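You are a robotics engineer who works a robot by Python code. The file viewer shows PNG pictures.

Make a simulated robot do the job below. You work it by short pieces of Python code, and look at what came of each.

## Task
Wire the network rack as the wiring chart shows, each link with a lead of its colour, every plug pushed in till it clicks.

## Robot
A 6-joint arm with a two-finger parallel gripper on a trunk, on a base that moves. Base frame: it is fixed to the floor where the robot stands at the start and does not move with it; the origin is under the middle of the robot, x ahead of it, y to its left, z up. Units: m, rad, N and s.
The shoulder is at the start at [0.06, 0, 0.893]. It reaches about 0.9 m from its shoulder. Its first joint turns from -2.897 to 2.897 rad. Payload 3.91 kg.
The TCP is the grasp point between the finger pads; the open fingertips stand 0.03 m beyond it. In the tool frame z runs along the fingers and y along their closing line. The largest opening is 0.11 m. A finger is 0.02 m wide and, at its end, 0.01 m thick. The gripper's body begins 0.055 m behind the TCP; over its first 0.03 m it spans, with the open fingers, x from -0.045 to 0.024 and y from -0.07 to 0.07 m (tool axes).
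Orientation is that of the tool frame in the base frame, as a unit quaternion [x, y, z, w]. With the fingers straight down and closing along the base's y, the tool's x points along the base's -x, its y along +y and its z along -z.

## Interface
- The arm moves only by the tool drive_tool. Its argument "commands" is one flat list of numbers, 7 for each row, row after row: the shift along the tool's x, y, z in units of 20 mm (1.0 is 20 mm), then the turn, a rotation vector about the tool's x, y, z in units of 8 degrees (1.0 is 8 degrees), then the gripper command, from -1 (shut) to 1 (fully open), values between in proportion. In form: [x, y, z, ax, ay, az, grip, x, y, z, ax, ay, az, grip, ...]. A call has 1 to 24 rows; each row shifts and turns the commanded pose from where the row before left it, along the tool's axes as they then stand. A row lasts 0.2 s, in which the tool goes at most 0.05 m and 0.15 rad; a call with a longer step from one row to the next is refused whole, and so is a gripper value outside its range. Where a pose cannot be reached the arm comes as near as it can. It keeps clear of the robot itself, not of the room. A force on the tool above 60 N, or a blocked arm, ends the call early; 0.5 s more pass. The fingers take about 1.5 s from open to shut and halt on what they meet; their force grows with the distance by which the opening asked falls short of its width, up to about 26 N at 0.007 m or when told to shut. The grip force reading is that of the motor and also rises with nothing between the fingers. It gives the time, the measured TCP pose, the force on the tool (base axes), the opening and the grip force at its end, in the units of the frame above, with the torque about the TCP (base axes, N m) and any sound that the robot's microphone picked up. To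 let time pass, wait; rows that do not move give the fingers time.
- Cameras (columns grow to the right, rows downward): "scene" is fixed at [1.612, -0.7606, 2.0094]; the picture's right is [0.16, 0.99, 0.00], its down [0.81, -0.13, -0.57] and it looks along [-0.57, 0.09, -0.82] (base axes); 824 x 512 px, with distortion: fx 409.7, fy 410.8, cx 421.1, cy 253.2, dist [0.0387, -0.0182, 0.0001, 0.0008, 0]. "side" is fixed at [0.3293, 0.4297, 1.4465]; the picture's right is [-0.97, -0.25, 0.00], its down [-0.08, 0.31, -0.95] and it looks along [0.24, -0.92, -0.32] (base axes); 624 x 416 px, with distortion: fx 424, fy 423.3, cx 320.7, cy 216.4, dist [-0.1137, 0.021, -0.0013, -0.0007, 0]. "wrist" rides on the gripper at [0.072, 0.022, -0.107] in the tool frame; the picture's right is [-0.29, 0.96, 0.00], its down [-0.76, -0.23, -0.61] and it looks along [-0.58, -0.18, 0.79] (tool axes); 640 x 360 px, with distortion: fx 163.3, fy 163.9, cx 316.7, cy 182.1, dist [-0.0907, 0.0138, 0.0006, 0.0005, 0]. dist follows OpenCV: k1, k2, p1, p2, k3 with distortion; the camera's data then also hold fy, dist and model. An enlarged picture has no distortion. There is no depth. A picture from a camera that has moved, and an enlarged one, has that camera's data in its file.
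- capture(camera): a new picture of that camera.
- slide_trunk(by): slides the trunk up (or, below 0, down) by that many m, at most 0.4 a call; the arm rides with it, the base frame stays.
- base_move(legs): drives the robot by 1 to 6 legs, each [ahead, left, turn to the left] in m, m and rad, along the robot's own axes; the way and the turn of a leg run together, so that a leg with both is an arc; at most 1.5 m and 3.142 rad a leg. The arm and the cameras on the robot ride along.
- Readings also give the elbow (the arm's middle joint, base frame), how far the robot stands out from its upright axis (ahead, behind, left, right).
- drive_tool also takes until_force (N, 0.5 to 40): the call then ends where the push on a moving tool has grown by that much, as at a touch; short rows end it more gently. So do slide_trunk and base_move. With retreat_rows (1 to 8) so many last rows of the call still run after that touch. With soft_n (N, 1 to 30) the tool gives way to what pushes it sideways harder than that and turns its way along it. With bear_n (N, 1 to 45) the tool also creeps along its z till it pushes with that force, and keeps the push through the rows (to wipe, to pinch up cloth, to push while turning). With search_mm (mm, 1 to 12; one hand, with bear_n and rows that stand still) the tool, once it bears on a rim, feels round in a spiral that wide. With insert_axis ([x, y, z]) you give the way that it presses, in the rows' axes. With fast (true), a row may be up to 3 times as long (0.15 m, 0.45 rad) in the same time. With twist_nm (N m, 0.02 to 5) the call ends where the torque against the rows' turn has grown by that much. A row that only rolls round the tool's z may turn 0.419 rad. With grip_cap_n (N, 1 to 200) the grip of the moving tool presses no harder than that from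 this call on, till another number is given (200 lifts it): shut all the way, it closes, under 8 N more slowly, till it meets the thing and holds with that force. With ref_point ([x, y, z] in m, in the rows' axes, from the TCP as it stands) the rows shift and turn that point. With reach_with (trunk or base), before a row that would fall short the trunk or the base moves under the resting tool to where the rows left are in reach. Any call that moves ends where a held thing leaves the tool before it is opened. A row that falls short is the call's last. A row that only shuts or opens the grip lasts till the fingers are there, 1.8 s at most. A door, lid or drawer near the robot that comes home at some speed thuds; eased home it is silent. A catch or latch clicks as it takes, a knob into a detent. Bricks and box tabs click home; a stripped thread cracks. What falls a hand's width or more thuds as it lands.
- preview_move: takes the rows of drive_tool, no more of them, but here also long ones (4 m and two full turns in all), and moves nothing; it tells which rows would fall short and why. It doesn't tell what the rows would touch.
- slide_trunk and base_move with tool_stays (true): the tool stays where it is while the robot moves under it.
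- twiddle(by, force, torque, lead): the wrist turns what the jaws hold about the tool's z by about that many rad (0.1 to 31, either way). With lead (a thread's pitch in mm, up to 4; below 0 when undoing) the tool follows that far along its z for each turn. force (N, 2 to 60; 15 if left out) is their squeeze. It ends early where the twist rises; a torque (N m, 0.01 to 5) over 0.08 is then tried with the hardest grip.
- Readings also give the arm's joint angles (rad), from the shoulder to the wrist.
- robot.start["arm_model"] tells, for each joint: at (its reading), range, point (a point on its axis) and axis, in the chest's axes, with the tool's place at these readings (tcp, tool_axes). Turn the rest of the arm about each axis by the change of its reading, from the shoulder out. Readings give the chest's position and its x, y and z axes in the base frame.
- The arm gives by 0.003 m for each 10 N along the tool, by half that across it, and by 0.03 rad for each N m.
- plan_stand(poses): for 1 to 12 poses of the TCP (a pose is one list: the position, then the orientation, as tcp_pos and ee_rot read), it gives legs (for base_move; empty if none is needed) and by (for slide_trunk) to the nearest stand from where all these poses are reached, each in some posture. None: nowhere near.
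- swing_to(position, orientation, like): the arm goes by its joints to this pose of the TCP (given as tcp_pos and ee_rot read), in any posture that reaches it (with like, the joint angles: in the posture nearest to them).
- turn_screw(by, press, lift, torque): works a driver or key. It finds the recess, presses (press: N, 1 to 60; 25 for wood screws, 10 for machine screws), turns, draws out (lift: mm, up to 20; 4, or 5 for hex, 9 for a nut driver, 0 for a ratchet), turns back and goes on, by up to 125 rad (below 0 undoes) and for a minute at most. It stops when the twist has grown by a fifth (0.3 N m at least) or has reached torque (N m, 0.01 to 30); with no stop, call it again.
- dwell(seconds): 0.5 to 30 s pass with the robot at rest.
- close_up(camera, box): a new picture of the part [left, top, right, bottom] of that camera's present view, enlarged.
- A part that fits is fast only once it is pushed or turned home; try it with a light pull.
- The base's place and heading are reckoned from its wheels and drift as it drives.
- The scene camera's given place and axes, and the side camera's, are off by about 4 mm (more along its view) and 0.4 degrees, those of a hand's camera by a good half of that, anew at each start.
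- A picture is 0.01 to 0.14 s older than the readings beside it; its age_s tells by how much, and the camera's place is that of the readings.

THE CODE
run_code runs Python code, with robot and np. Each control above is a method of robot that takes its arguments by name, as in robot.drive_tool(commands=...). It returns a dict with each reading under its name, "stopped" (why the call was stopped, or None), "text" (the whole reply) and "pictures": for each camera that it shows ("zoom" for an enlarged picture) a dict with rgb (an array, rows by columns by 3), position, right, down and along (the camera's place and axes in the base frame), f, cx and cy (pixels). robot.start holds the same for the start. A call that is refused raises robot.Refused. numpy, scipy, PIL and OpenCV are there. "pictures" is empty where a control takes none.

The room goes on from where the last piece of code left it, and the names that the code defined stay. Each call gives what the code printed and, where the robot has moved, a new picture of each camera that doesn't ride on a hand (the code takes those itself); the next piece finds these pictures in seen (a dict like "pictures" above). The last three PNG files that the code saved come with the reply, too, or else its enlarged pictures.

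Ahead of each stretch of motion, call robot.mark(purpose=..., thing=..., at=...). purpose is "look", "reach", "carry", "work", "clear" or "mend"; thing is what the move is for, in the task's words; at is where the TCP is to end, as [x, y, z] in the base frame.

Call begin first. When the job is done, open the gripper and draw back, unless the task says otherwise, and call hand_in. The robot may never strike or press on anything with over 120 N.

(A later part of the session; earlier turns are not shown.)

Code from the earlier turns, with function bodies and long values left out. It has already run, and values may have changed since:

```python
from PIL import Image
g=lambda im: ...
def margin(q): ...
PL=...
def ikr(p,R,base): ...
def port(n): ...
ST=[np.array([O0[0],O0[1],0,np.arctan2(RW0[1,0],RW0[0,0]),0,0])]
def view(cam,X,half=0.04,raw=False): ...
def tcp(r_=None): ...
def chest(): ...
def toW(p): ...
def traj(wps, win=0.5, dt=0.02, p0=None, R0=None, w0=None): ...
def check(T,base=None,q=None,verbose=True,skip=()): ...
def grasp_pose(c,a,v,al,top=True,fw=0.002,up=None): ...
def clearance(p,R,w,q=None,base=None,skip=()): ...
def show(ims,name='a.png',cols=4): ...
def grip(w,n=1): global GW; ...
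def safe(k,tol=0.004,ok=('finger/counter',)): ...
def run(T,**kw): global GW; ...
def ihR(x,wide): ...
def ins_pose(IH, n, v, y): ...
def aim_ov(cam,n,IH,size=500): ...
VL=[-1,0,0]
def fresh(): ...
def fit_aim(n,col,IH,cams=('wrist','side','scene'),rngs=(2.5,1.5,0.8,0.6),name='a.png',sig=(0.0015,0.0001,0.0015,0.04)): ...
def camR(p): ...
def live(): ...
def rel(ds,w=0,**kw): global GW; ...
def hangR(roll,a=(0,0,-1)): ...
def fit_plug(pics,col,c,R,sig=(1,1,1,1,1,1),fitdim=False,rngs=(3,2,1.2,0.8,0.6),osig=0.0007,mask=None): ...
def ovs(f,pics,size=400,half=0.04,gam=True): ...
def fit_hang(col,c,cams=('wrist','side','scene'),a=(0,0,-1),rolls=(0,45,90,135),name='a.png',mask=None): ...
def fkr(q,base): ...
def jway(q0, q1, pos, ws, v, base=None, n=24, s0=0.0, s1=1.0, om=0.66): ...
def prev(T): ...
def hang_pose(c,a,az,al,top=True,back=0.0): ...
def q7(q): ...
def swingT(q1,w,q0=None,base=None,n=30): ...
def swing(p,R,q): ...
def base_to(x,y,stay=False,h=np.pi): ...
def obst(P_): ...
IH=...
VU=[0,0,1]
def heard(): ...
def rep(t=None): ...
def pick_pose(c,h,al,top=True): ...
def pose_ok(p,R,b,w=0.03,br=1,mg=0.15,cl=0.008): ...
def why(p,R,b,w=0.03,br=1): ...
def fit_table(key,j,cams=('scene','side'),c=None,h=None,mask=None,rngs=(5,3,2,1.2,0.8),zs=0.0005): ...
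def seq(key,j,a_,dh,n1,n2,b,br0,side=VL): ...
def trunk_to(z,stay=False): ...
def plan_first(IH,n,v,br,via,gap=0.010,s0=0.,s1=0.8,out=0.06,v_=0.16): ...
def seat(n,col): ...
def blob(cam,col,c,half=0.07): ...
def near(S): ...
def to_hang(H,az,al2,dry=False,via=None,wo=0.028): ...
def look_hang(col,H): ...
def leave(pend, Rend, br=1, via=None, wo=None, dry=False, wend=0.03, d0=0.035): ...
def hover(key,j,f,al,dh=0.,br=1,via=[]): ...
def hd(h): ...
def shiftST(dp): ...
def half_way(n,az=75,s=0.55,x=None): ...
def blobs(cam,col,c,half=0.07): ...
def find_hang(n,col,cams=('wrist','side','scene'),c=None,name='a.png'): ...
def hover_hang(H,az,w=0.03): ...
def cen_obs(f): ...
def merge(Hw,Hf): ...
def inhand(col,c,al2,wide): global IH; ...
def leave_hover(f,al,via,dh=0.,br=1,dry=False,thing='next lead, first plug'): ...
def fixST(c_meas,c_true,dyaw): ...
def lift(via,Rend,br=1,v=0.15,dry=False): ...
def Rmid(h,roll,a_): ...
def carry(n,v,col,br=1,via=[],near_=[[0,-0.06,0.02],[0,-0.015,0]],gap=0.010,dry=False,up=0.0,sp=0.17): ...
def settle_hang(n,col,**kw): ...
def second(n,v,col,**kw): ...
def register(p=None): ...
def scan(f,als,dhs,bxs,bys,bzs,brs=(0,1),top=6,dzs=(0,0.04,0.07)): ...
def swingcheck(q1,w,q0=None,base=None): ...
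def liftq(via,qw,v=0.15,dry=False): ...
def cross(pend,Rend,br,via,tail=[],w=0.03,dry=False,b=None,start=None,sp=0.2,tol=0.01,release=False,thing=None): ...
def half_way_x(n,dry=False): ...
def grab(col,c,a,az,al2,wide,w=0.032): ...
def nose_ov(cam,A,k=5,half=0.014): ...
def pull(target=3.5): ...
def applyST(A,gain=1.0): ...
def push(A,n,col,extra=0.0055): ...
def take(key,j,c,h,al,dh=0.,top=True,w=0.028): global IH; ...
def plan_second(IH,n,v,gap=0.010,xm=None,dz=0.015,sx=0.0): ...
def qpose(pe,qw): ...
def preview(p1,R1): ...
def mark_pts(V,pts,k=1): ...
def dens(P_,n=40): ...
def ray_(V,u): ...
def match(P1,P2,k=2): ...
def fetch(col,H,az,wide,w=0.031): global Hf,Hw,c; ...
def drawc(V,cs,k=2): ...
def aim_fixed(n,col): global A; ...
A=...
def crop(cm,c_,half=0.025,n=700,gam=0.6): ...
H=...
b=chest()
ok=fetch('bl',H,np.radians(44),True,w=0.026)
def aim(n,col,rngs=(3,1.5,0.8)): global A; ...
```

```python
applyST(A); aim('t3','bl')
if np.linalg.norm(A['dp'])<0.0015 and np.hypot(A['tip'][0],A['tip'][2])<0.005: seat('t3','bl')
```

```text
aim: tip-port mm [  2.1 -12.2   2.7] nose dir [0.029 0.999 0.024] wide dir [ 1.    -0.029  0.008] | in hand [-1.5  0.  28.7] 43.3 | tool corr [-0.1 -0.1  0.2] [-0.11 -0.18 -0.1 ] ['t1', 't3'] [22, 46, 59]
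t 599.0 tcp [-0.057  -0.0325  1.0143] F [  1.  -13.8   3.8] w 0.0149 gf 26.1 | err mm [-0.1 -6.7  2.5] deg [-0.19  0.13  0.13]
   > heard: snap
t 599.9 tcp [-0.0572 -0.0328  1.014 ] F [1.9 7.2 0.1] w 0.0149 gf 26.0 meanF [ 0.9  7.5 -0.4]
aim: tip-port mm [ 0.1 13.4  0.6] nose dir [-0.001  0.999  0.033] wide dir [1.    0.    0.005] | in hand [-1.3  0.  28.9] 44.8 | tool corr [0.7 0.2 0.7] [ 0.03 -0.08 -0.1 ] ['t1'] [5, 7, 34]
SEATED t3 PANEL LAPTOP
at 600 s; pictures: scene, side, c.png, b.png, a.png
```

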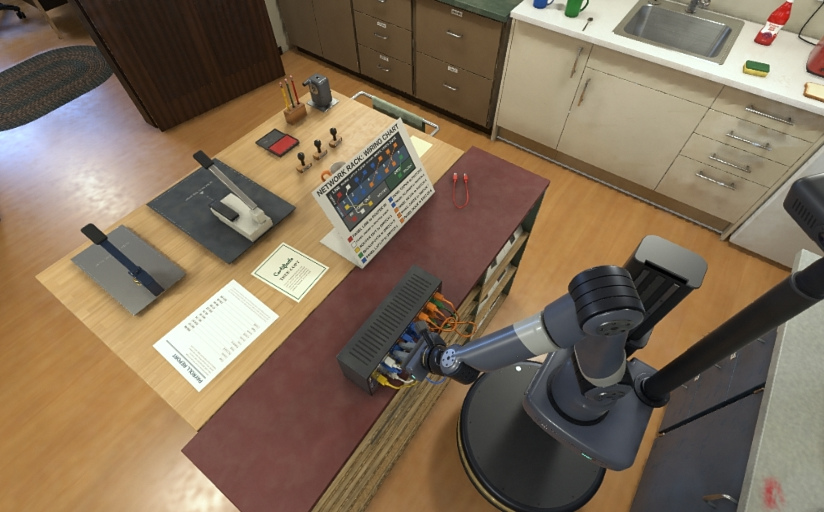

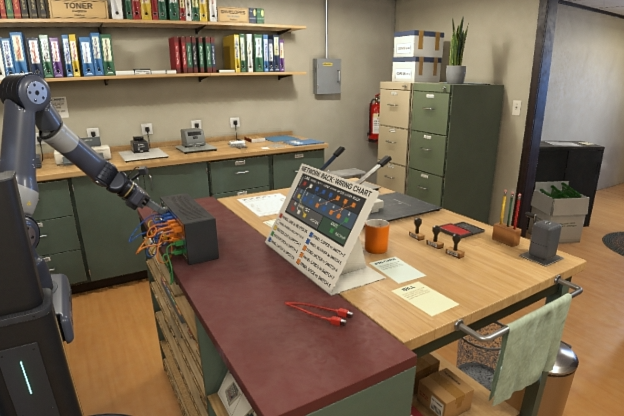

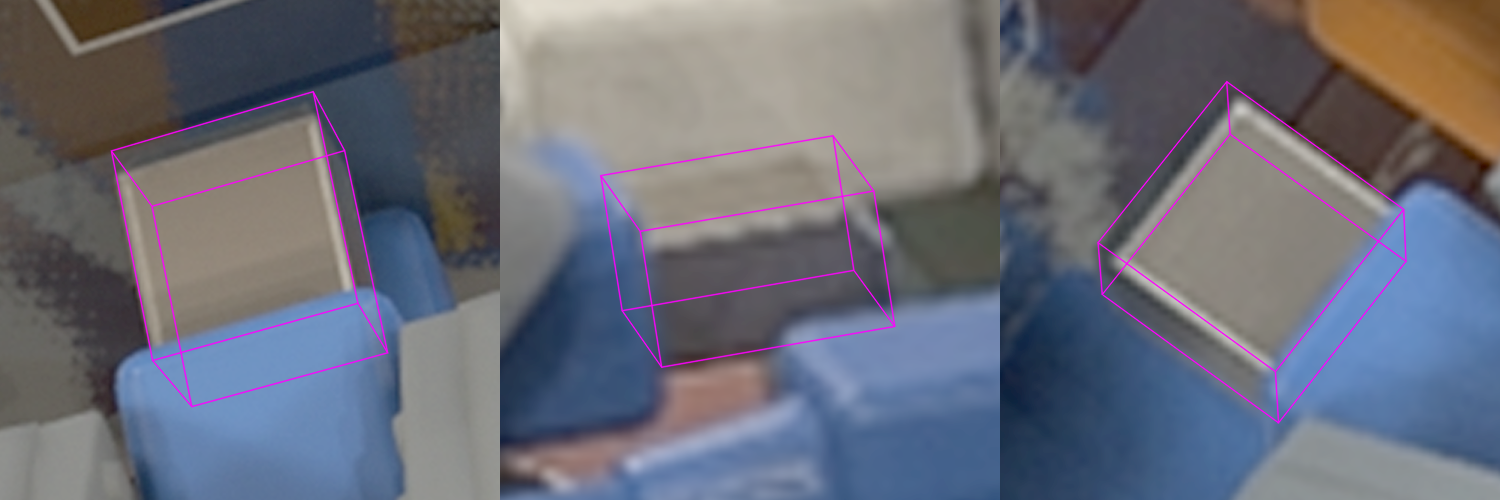

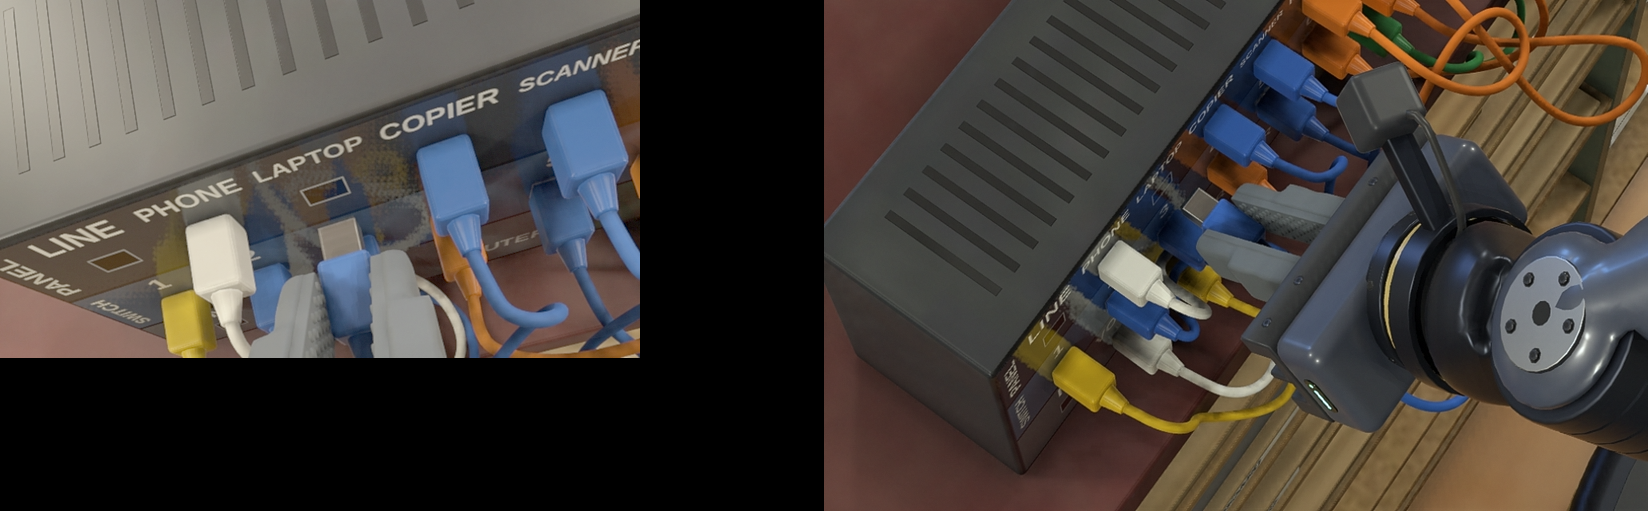

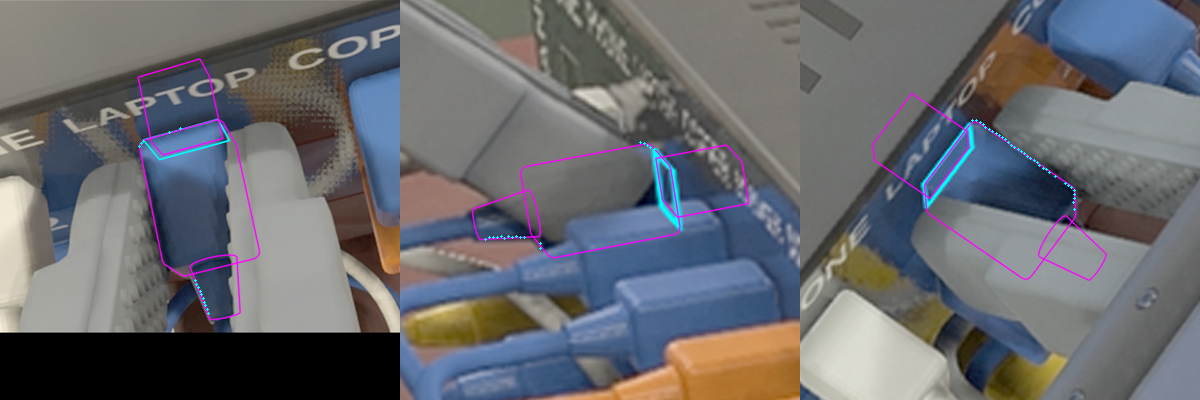

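```python
PL['red']=[(0.654,0.246,27),(0.674,0.211,33)]
f0=fit_table('red',0); f1=fit_table('red',1)
show(ovs(f0,f0['pics'],400)+ovs(f1,f1['pics'],400))
show([view('scene',[0.6,0.2,0.89],0.12)['rgb'],view('side',[0.6,0.2,0.89],0.12)['rgb']],'b.png',2)
for ff in (f0,f1):
  for bx in (0.25,0.3,0.35,0.4,0.5,0.6):
    p,R=pick_pose(ff['c'],ff['h'],np.radians(45)); bb=(bx,-0.41,np.pi,1.07); print(bx,why(p,R,bb,br=1),'|',why(p,R,bb,br=0))
```

```text
red 0 ('scene', 'side') [0.6493 0.2479 0.8884] heading 28.3 rms 0.21 [45, 58]
red 1 ('scene', 'side') [0.6709 0.213  0.8889] heading 33.9 rms 0.22 [67, 65]
0.25 [ 2.07  1.34  0.53  2.49 -0.69  0.97] m0.38 body/counter 0.036 | [ 2.07  1.34  0.53 -0.66  0.69 -2.17] m0.49 body/counter 0.036
0.3 [ 2.    1.26  0.69  2.38 -0.66  1.14] m0.49 body/counter 0.036 | [ 2.    1.26  0.69 -0.77  0.66 -2.  ] m0.66 body/counter 0.036
0.35 [ 1.93  1.2   0.82  2.29 -0.67  1.29] m0.58 body/counter 0.036 | [ 1.93  1.2   0.82 -0.86  0.67 -1.85] m0.78 body/counter 0.036
0.4 [ 1.85  1.16  0.91  2.22 -0.69  1.42] m0.64 body/counter 0.036 | [ 1.85  1.16  0.91 -0.92  0.69 -1.72] m0.87 body/counter 0.036
0.5 [ 1.68  1.11  1.01  2.16 -0.78  1.61] m0.70 body/counter 0.036 | [ 1.68  1.11  1.01 -0.98  0.78 -1.53] m0.95 body/counter 0.036
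0.6 [ 1.51  1.11  1.02  2.17 -0.89  1.73] m0.69 body/counter 0.036 | [ 1.51  1.11  1.02 -0.97  0.89 -1.41] m0.95 body/counter 0.036
0.25 [ 2.15  1.25  0.72  2.53 -0.51  0.84] m0.33 body/counter 0.036 | [ 2.15  1.25  0.72 -0.61  0.51 -2.3 ] m0.69 body/counter 0.036
0.3 [ 2.08  1.17  0.88  2.37 -0.48  1.06] m0.49 body/counter 0.036 | [ 2.08  1.17  0.88 -0.77  0.48 -2.09] m0.79 body/counter 0.036
0.35 [ 2.    1.12  1.    2.24 -0.49  1.25] m0.63 body/counter 0.036 | [ 2.    1.12  1.   -0.91  0.49 -1.89] m0.86 body/counter 0.036
0.4 [ 1.92  1.07  1.1   2.13 -0.51  1.42] m0.73 body/counter 0.036 | [ 1.92  1.07  1.1  -1.01  0.51 -1.72] m0.94 body/counter 0.036
0.5 [ 1.75  1.02  1.22  2.03 -0.6   1.66] m0.83 body/counter 0.036 | [ 1.75  1.02  1.22 -1.11  0.6  -1.48] m1.04 body/counter 0.036
0.6 [ 1.56  1.    1.26  2.04 -0.73  1.79] m0.82 body/counter 0.036 | [ 1.56  1.    1.26 -1.1   0.73 -1.35] m1.06 body/counter 0.036
at 600 s; pictures: a.png, b.png
```

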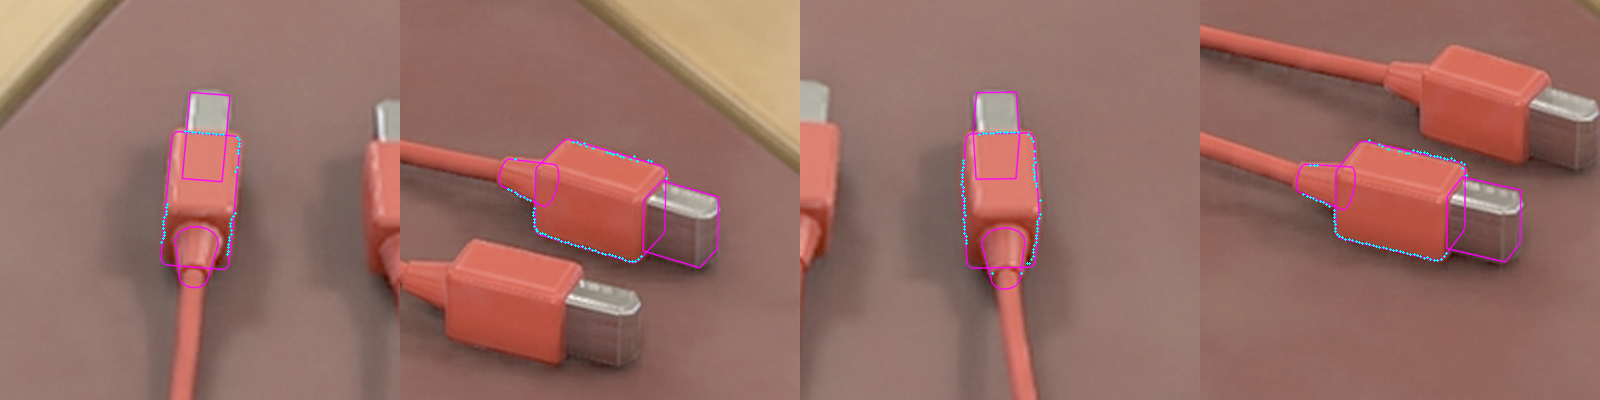

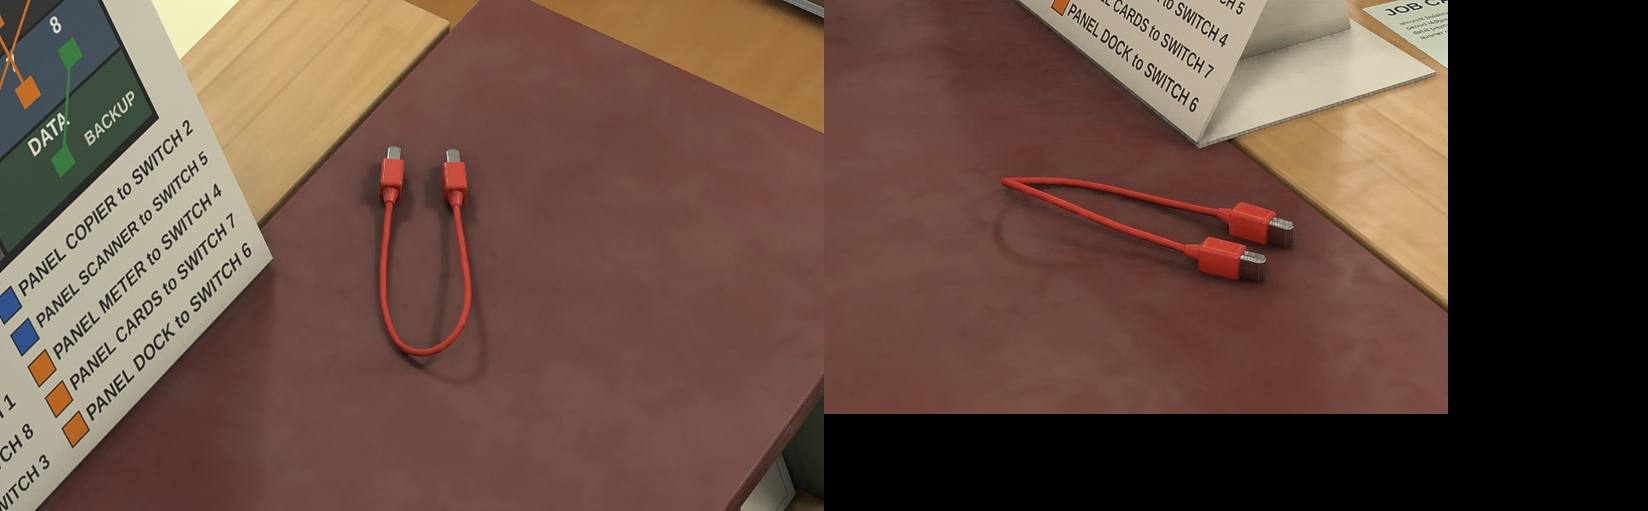

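```python
f=f1; pics=[view(cm,f['c'],0.04) for cm in ('scene','side')]
fp=fit_plug(pics,'red',f['c'],f['R'],sig=(1,1,0.002,0.2,0.2,1),rngs=(2,1.2,0.8)); print(fp['c'],np.round(fp['R'],3),fp['rms']); show(ovs(fp,pics,600))
b=chest(); print(b)
for a_ in (42,45,50):
  for dh_ in (0,-6):
    p,R=pick_pose(f['c'],f['h']+np.radians(dh_),np.radians(a_)); print(a_,dh_,why(p,R,b),'|',why(p+[0,0,0.07],R,b))
  print('  t1',why(*grasp_pose(port('t1')+[0,-0.06,0.02],[0,1,0],VL,np.radians(a_)),b,w=0.013))
print('b1',why(*grasp_pose(port('b1')+[0,-0.03,0],[0,1,0],VU,np.radians(35),up=0),b,w=0.015))
```

```text
[0.6702 0.213  0.8881] [[ 0.827 -0.067  0.559]
 [ 0.562  0.03  -0.827]
 [ 0.039  0.997  0.062]] 0.20653389379574266
(np.float64(0.20462595285608493), np.float64(-0.4500849057649714), np.float64(3.122674794995877), np.float64(1.069952812296842))
42 0 [ 2.15  1.46  0.3   2.66 -0.64  0.66] m0.21 body/counter 0.031 | [ 2.15  1.37  0.28  2.72 -0.74  0.59] m0.15 body/counter 0.101
42 -6 [ 2.12  1.51  0.19  2.58 -0.75  0.79] m0.15 body/counter 0.031 | [ 2.12  1.42  0.17  2.64 -0.85  0.71] m0.13 body/chart 0.101
  t1 [ 0.44  1.01  1.43  1.78 -1.74  0.89] m0.26 finger/plug t2 0.041
45 0 [ 2.15  1.5   0.19  2.74 -0.74  0.57] m0.12 body/counter 0.036 | [ 2.15  1.42  0.15  2.79 -0.85  0.51] m0.08 body/counter 0.106
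45 -6 [ 2.13  1.57  0.04  2.67 -0.87  0.69] m0.01 body/counter 0.036 | [ 2.13  1.5  -0.02  2.72 -0.99  0.62] m-0.06 body/chart 0.102
  t1 [ 0.45  1.03  1.38  1.81 -1.78  0.87] m0.23 finger/plug t2 0.042
50 0 far | far
50 -6 far | far
  t1 [ 0.46  1.06  1.31  1.86 -1.84  0.84] m0.17 finger/plug t2 0.042
b1 [ 0.67  0.77  1.9   1.26 -0.73  2.59] m0.42 finger/plug b2 0.012
at 600 s; pictures: a.png
```

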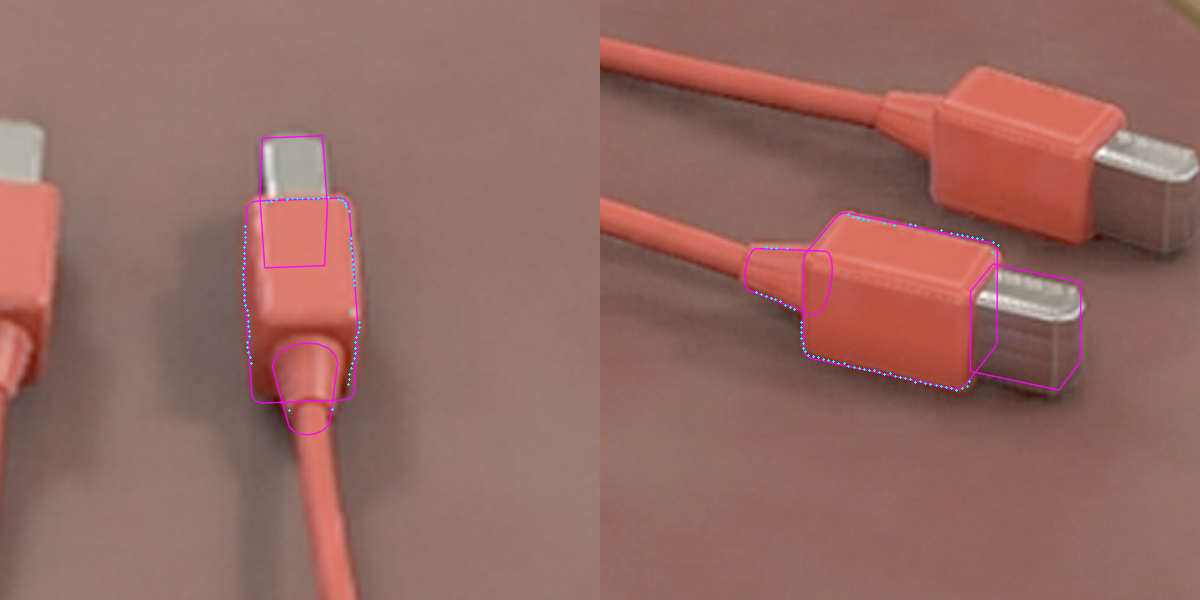

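```python
al=np.radians(40); dh=np.radians(4)
p0,R0=live(); b=chest(); wo=0.025; back=p0-R0[:,2]*0.04+[0,-0.01,0]; pg,Rg=pick_pose(f['c'],f['h']+dh,al); e=pg+[0,0,0.04]
via=[[0.0,-0.05,1.10],[0.28,0.02,1.10],[0.56,0.13,1.04],e+[-0.01,-0.008,0.03]]
W=jway(near(ikr(back,R0,b)),ikr(np.array(via[-1]),Rg,b)[1],[back]+via,(wo,0.028),0.2,om=0.7)
T=traj([(p0-R0[:,2]*0.018,R0,wo,0.05),(back,R0,wo,0.12)]+W+[(e,Rg,0.028,0.1)],w0=wo,win=0.4); k=check(T); print({n_:v for n_,v in k['worst'].items() if 'chart' in n_ or 'rack' in n_})
if safe(k,0.002,ok=('finger/rack',)) and k['margin']>0.15:
    robot.mark(purpose='clear',thing='seated plug',at=toW(back)); grip(wo); robot.mark(purpose='reach',thing='red lead, first plug',at=toW(pg)); run(T)
```

```text
rows 29 limit margin 0.15 max dq 0.15 min|j5| 0.46 q end [ 2.16  1.36  0.4   2.71 -0.57  0.57] 
  clear [((0.0033, 0), 'finger/rack'), ((0.0038, 1), 'finger/plug t3'), ((0.0067, 0), 'finger/plug t2'), ((0.0081, 2), 'finger/plug t4'), ((0.0302, 0), 'finger/plug m3')]
{'finger/rack': (0.0033, 0), 'finger/chart': (0.105, 29), 'body/rack': (0.0729, 0), 'body/chart': (0.1, 29), 'cam/rack': (0.1258, 0), 'cam/chart': (0.198, 29), 'forearm/rack': (0.1796, 0), 'forearm/chart': (0.2009, 29), 'upper/rack': (0.2143, 29), 'upper/chart': (0.4537, 29)}
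t 601.8 tcp [-0.057  -0.0329  1.0143] F [ 0.6 -0.6  0. ] w 0.0251 gf 0.1 meanF [-0.3  0.5  0.1]
t 609.8 tcp [0.6523 0.195  0.9467] F [ 0.4 -0.6  0.5] w 0.0275 gf 0.0 | err mm [-2.  -5.  -2.8] deg [-0.54  0.25  0.04]
at 610 s; pictures: scene, side
```

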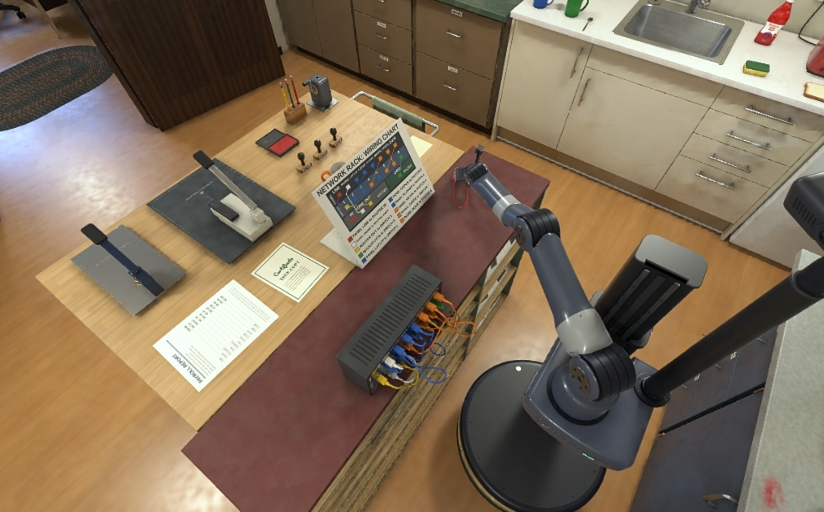

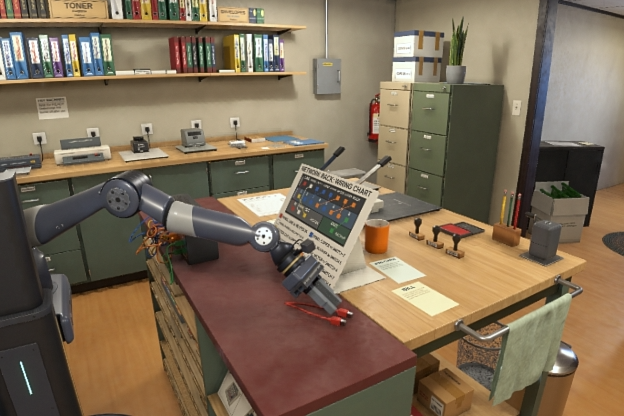

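```python
ST_keep=ST[-1].copy()
_=take('red',1,f['c'],f['h'],al,dh)
```

```text
red 1 ('wrist',) [0.6705 0.2104 0.8892] heading 34.5 rms 0.10 [58]
drift mm [-0.4 -2.6  0.3] deg 0.6
rows 6 limit margin 0.16 max dq 0.02 min|j5| 0.50 q end [ 2.17  1.41  0.44  2.67 -0.5   0.61] 
  clear [((0.0006, 6), 'finger/counter'), ((0.0277, 6), 'body/counter'), ((0.0808, 6), 'body/chart'), ((0.092, 6), 'finger/chart'), ((0.1143, 6), 'forearm/counter')]
t 611.9 tcp [0.6557 0.198  0.9114] F [-0.5 -0.8 -0.8] w 0.0275 gf 0.0 | err mm [ 1.4 -2.1  2.6] deg [ 0.02 -0.09  0.04]
t 612.5 tcp [0.6555 0.1981 0.9115] F [ 0.4  0.6 -0.1] w 0.0131 gf 26.0 meanF [-0.5  0.2  0. ]
prior [-2.2  0.  30.2]
in hand mm [-2.79 -0.07 29.06] deg 42.3 cam offsets [-0.1  0.   0.   0.6  1.  -0.2  0.   0.   0. ] [22, 33, 0]
at 612 s; pictures: scene, side, a.png
```

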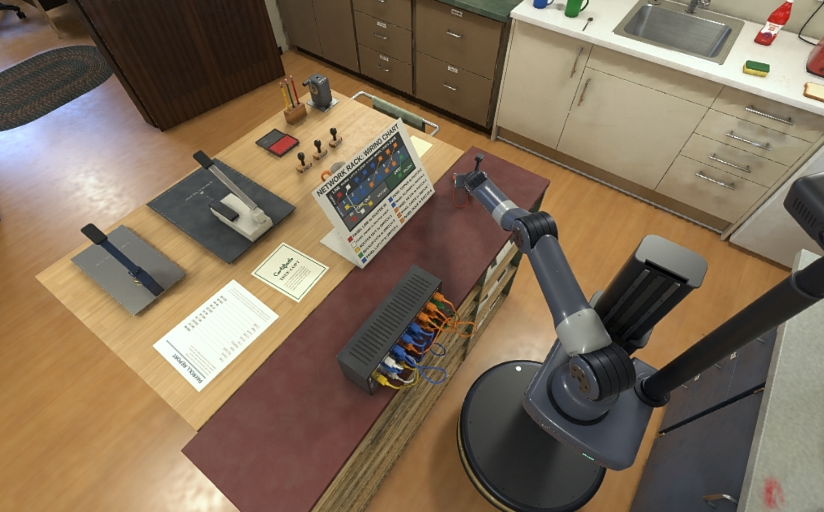

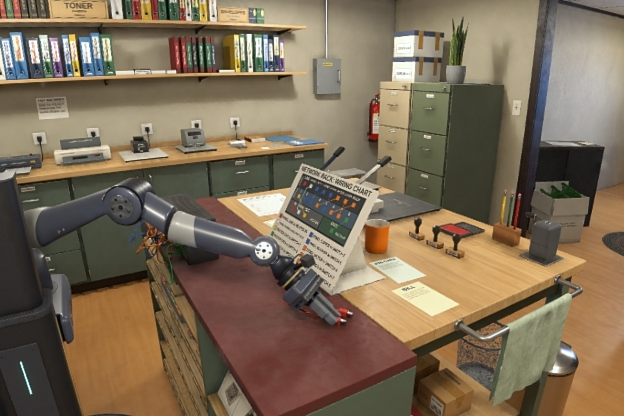

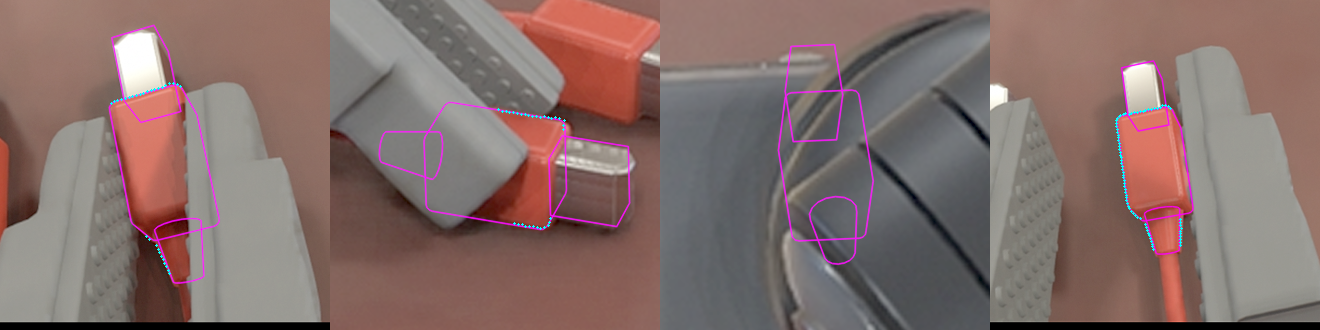

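```python
ST[-1][:]=ST_keep; IH['x'][3]=np.radians(41)
via=[[0.62,0.16,1.08],[0.53,0.10,1.27],[0.36,0.06,1.39],[0.05,0.04,1.39],[-0.17,-0.08,1.38],[-0.195,-0.125,1.17]]
robot.mark(purpose='carry',thing='red lead to PANEL LINE',at=toW(port('t1')+[-0.021,-0.033,0]))
carry('t1',VL,'red',br=1,up=0.05,via=via,near_=[[-0.03,-0.055,0.02],[0,-0.015,0]],gap=0.013,sp=0.19)
```

```text
rows 52 limit margin 0.16 max dq 0.10 min|j5| 0.49 q end [ 0.48  1.07  1.39  1.74 -1.71  0.9 ] 
  clear [((0.002, 0), 'finger/counter'), ((0.0281, 52), 'finger/plug m1'), ((0.0289, 0), 'body/counter'), ((0.029, 52), 'finger/rack'), ((0.0295, 52), 'finger/plug t2')]
t 625.6 tcp [-0.1549 -0.0575  0.9927] F [ 0.2 -1.2 -0.9] w 0.0128 gf 26.0 | err mm [-1.   0.7  1.3] deg [-0.   -0.04  0.14]
aim: tip-port mm [  1.2 -10.3   1. ] nose dir [0.011 1.    0.001] wide dir [-1.     0.011 -0.   ] | in hand [-3.  -0.  29.1] 40.2 | tool corr [ 0.6 -1.  -1.6] [ 0.14 -0.   -0.03] ['t1', 'b1'] [19, 56, 44]
at 628 s; pictures: scene, side, a.png, c.png, b.png
```

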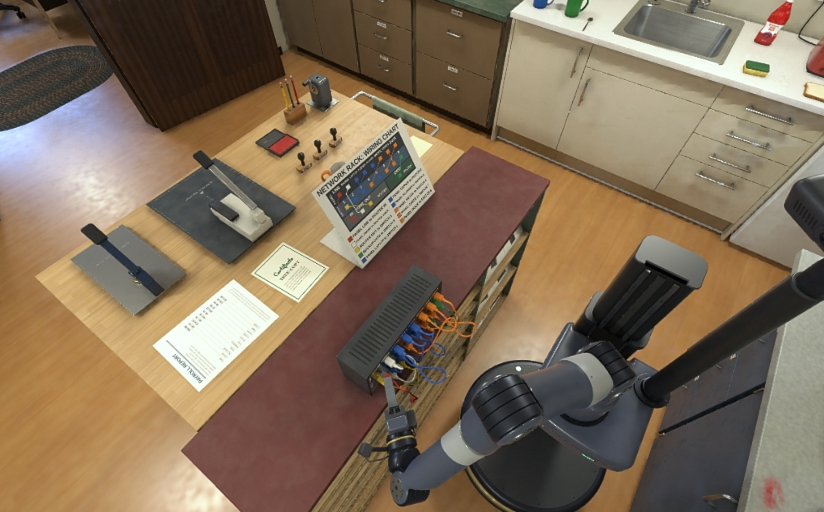

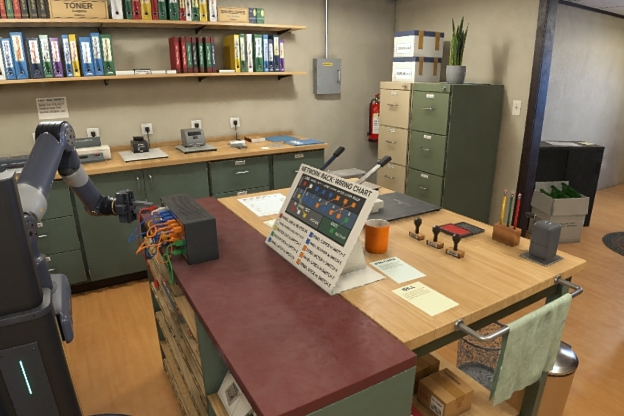

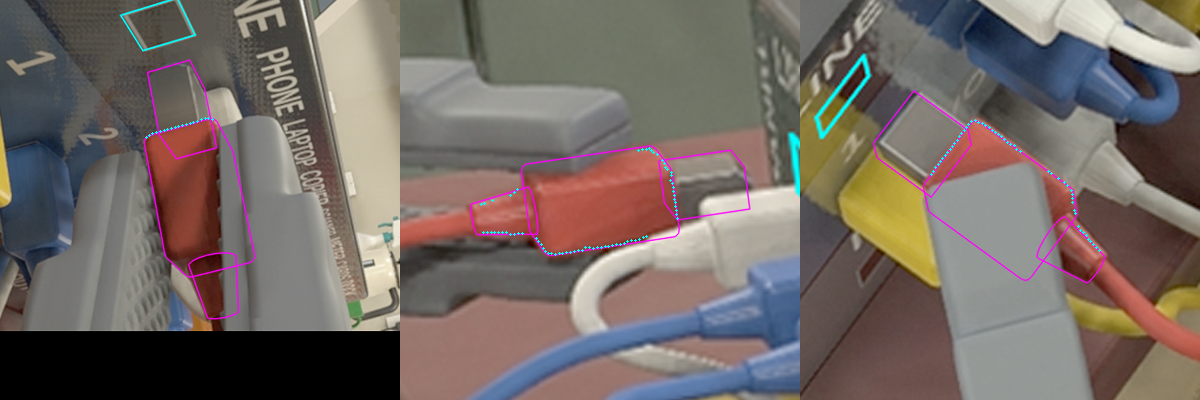

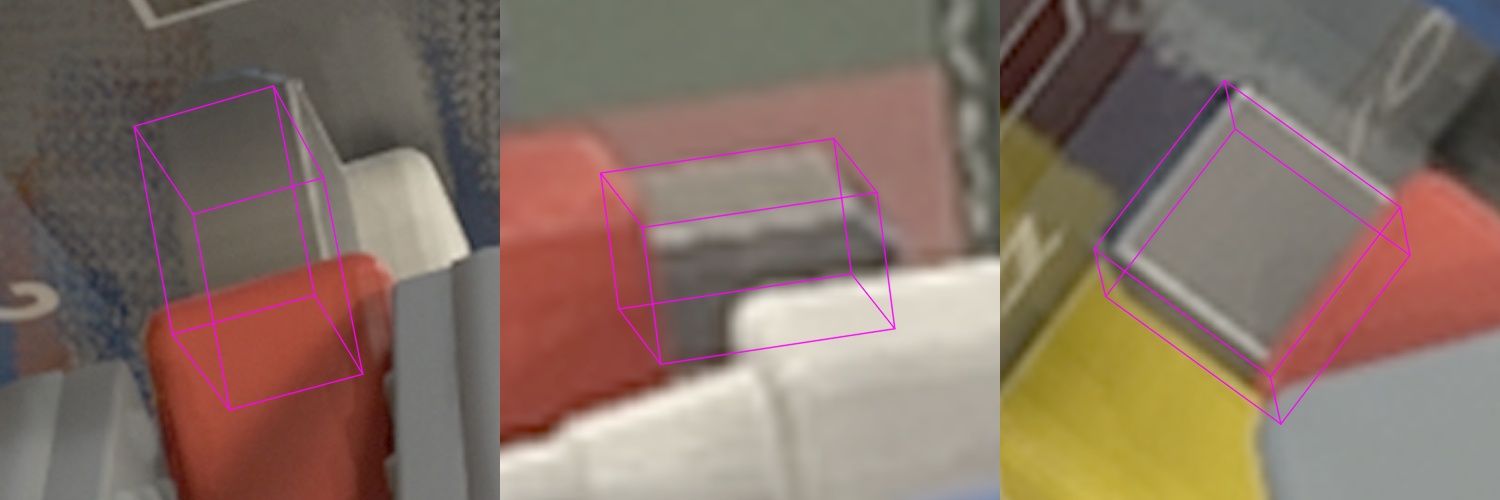

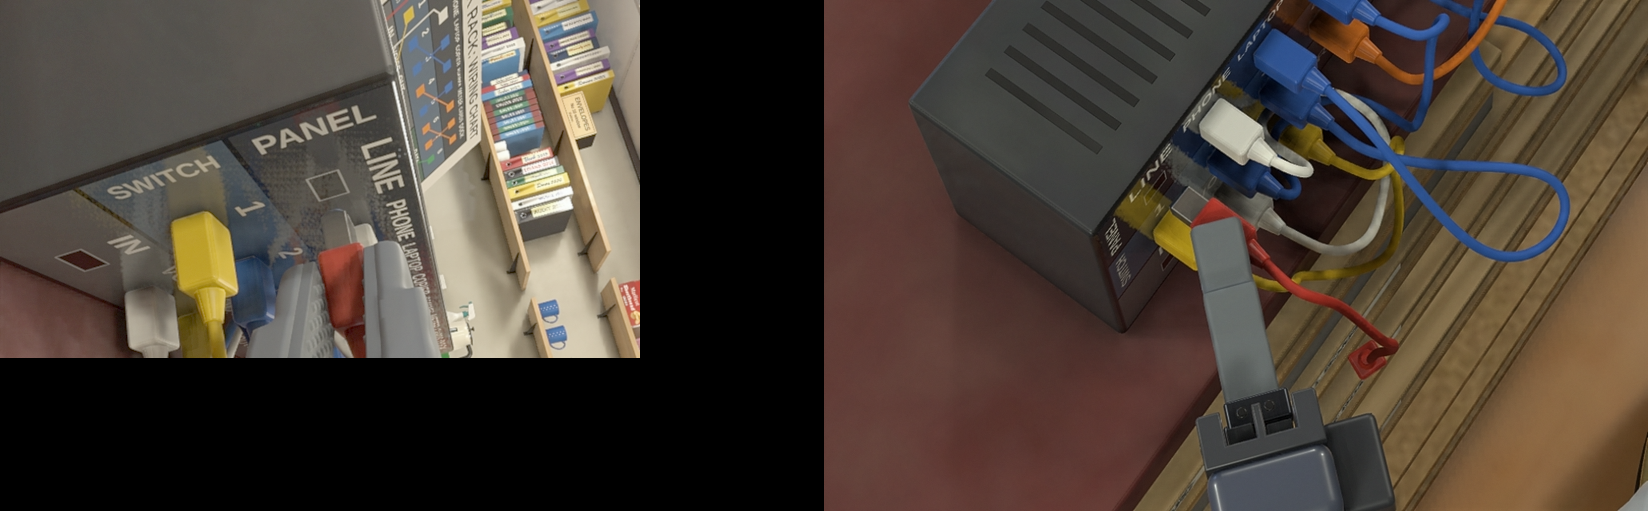

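```python
applyST(A); aim('t1','red'); al2=np.radians(37)
if np.linalg.norm(A['dp'])<0.002 and np.hypot(A['tip'][0],A['tip'][2])<0.005 and seat('t1','red'):
    Image.open('a.png').save('c.png')
    if half_way('t1',az=70): H=settle_hang('t1','red')
    show([view('scene',[-0.11,-0.07,0.90],0.10)['rgb'],view('side',[-0.11,-0.07,0.84],0.18)['rgb']],'b.png',2)
```

```text
aim: tip-port mm [  1.4 -10.4   1. ] nose dir [0.019 1.    0.001] wide dir [-1.     0.019  0.   ] | in hand [-3. -0. 29.] 39.7 | tool corr [ 0.1  0.1 -0.9] [ 0.15 -0.    0.02] ['t1', 'b1'] [19, 56, 43]
t 637.7 tcp [-0.1565 -0.0336  0.9903] F [ -0.1 -12.1  -1. ] w 0.0128 gf 26.0 | err mm [-2.8 -7.  -1.9] deg [ 0.14 -0.12 -0.63]
   > heard: snap
t 638.6 tcp [-0.156  -0.0339  0.9904] F [-1.5  4.9 -2.3] w 0.0128 gf 25.5 meanF [-1.7  4.7 -0.9]
aim: tip-port mm [-0.3 13.1 -0.1] nose dir [-0.002  1.    -0.   ] wide dir [-1.    -0.002 -0.003] | in hand [-2.7 -0.1 28.3] 39.8 | tool corr [ 0.9  0.6 -0.5] [ 0.17 -0.07 -0.02] ['b1'] [17, 7, 26]
SEATED t1 PANEL LINE
rows 16 limit margin 0.29 max dq 0.08 min|j5| 1.12 q end [ 0.24  1.07  1.81  1.69 -1.12  0.15] 
  clear [((0.0032, 0), 'finger/rack'), ((0.0054, 2), 'finger/plug t1'), ((0.0149, 0), 'finger/plug m1'), ((0.0249, 0), 'finger/plug t2'), ((0.0286, 0), 'finger/plug m2')]
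t 641.3 tcp [-0.1546 -0.0347  0.9912] F [ 0.  -0.5  0.2] w 0.0272 gf 0.0 meanF [ 0.   0.5 -0.6]
t 644.9 tcp [-0.161  -0.1851  0.8432] F [ 0.7 -0.5 -0.5] w 0.0388 gf 0.0 | err mm [-1.8 -5.1 -2.9] deg [ 0.28 -0.04 -0.43]
['scene', 'side', 'wrist'] [-0.119  -0.0614  0.713 ]
hang [-0.1191 -0.0611  0.716 ] a [ 0.08  0.07 -0.99] wide az -25 rms 0.205 [64, 66, 114]
hang [-0.13   -0.0806  0.7288] a [ 0.11  0.15 -0.98] wide az 68 rms 0.329 [72, 62, 95]
centre [-0.1188 -0.0594  0.7154]
at 645 s; pictures: scene, side, c.png, a.png, b.png
```

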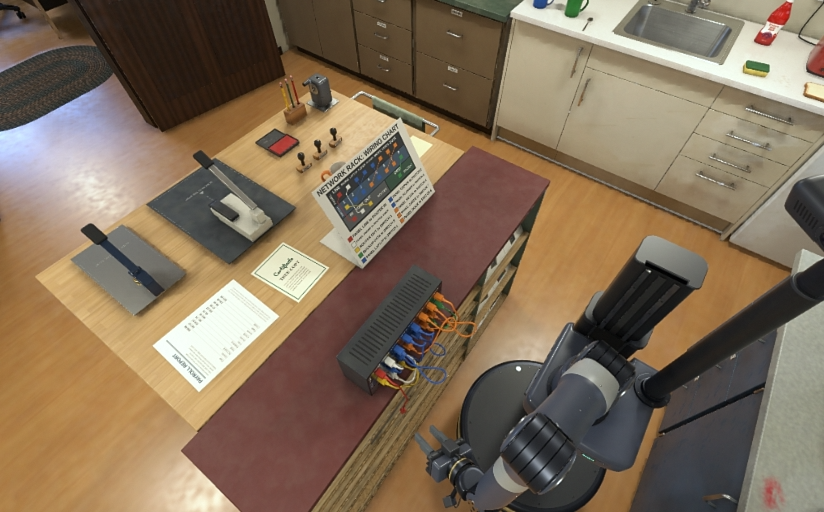

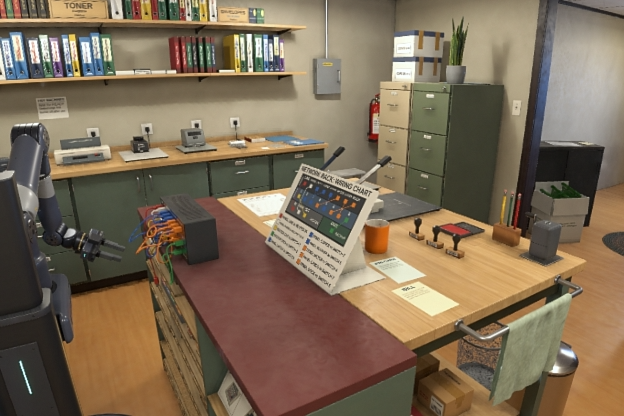

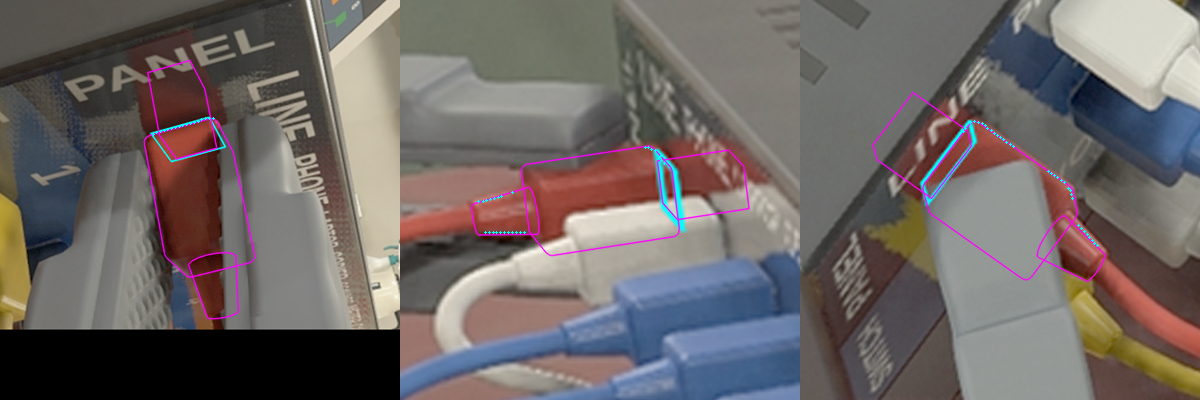

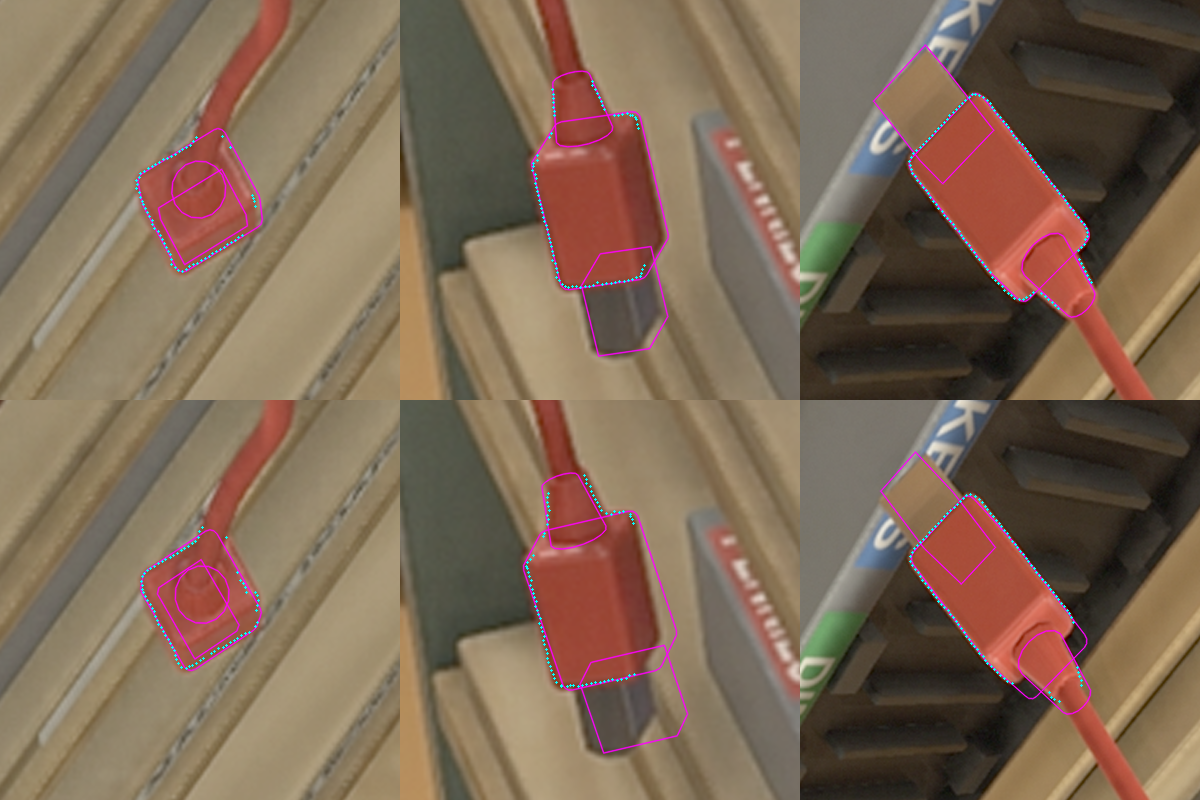

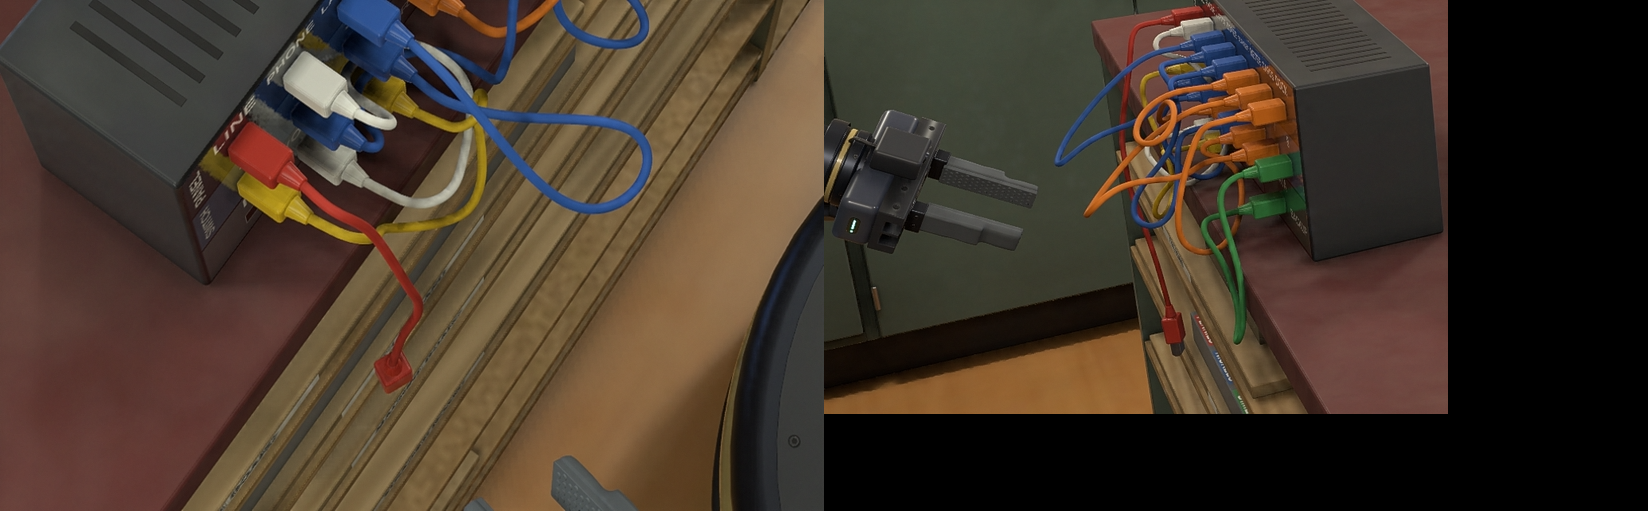

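```python
print(H['az']); H['c']=np.array([-0.119,-0.0604,0.7157]); al2=np.radians(37)
print(why(*hang_pose(H['c'],H['R'][:,0],np.radians(66),al2),chest()))
ok=fetch('red',H,np.radians(66),True,w=0.028); print(ok)
print('angle from hanging fit',np.degrees(np.arccos(H['R'][:,0]@tcp()[1][:,2])))
if ok: check(plan_second(IH,'b1',VU,xm=-0.17,dz=0.004,sx=-0.028)[0])
```

```text
-25.043091847611947
[ 0.62  1.24  1.57  1.76 -0.75 -0.56] m0.82 body/counter 0.039
rows 7 limit margin 0.84 max dq 0.16 min|j5| 0.78 q end [ 0.55  1.15  1.62  1.86 -0.78 -0.6 ] 
  clear [((0.0369, 7), 'finger/counter'), ((0.0492, 7), 'body/counter'), ((0.1047, 7), 'body/plug b2'), ((0.1056, 7), 'body/rack'), ((0.1219, 7), 'body/plug b3')]
t 647.4 tcp [-0.1391 -0.1058  0.7687] F [-0.  -0.1 -0.6] w 0.0275 gf 0.1 | err mm [ 2.7 -0.1 -0. ] deg [0.2  0.1  0.04]
hang [-0.1197 -0.0591  0.7147] a [ 0.14  0.06 -0.99] wide az -26 rms 0.222 [66, 39]
hang [-0.1218 -0.0612  0.7156] a [ 0.03 -0.02 -1.  ] wide az -27 rms 0.100 [99]
fixed [-0.1192 -0.0592  0.7153] [array([ 0., -0.]), array([0., 0.])] merged [-0.1204 -0.059   0.7143] shift [-1.2  0.2 -0.9]
roll off by -3
rows 6 limit margin 0.80 max dq 0.04 min|j5| 0.78 q end [ 0.61  1.26  1.52  1.84 -0.79 -0.62] 
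  clear [((0.0076, 6), 'finger/counter'), ((0.035, 6), 'body/counter'), ((0.0971, 4), 'body/rack'), ((0.1003, 6), 'forearm/counter'), ((0.1024, 0), 'body/plug b2')]
t 649.7 tcp [-0.1305 -0.0794  0.7354] F [-0.3  0.4  0.2] w 0.0275 gf 0.1 | err mm [ 0.  -2.8  1.2] deg [-0.26  0.14 -0.26]
t 650.3 tcp [-0.1303 -0.0789  0.7352] F [0.  0.1 0.5] w 0.0149 gf 25.9 meanF [ 0.1  0.1 -0.2]
prior [-1.9  0.  27.4]
in hand mm [-1.68 -0.03 26.09] deg 41.3 cam offsets [ 0.  -0.   0.  -0.1 -0.2 -0.   0.5  0.3  0.1] [22, 20, 14]
True
angle from hanging fit 37.03839086731417
rows 32 limit margin 0.61 max dq 0.15 min|j5| 0.61 q end [ 0.7   0.73  1.87  1.42 -0.61  2.39] 
  clear [((0.0131, 30), 'finger/counter'), ((0.0183, 32), 'finger/plug m1'), ((0.0199, 32), 'finger/plug b2'), ((0.0245, 32), 'finger/rack'), ((0.0267, 32), 'finger/plug m2')]
at 650 s; pictures: scene, side, b.png, a.png
```

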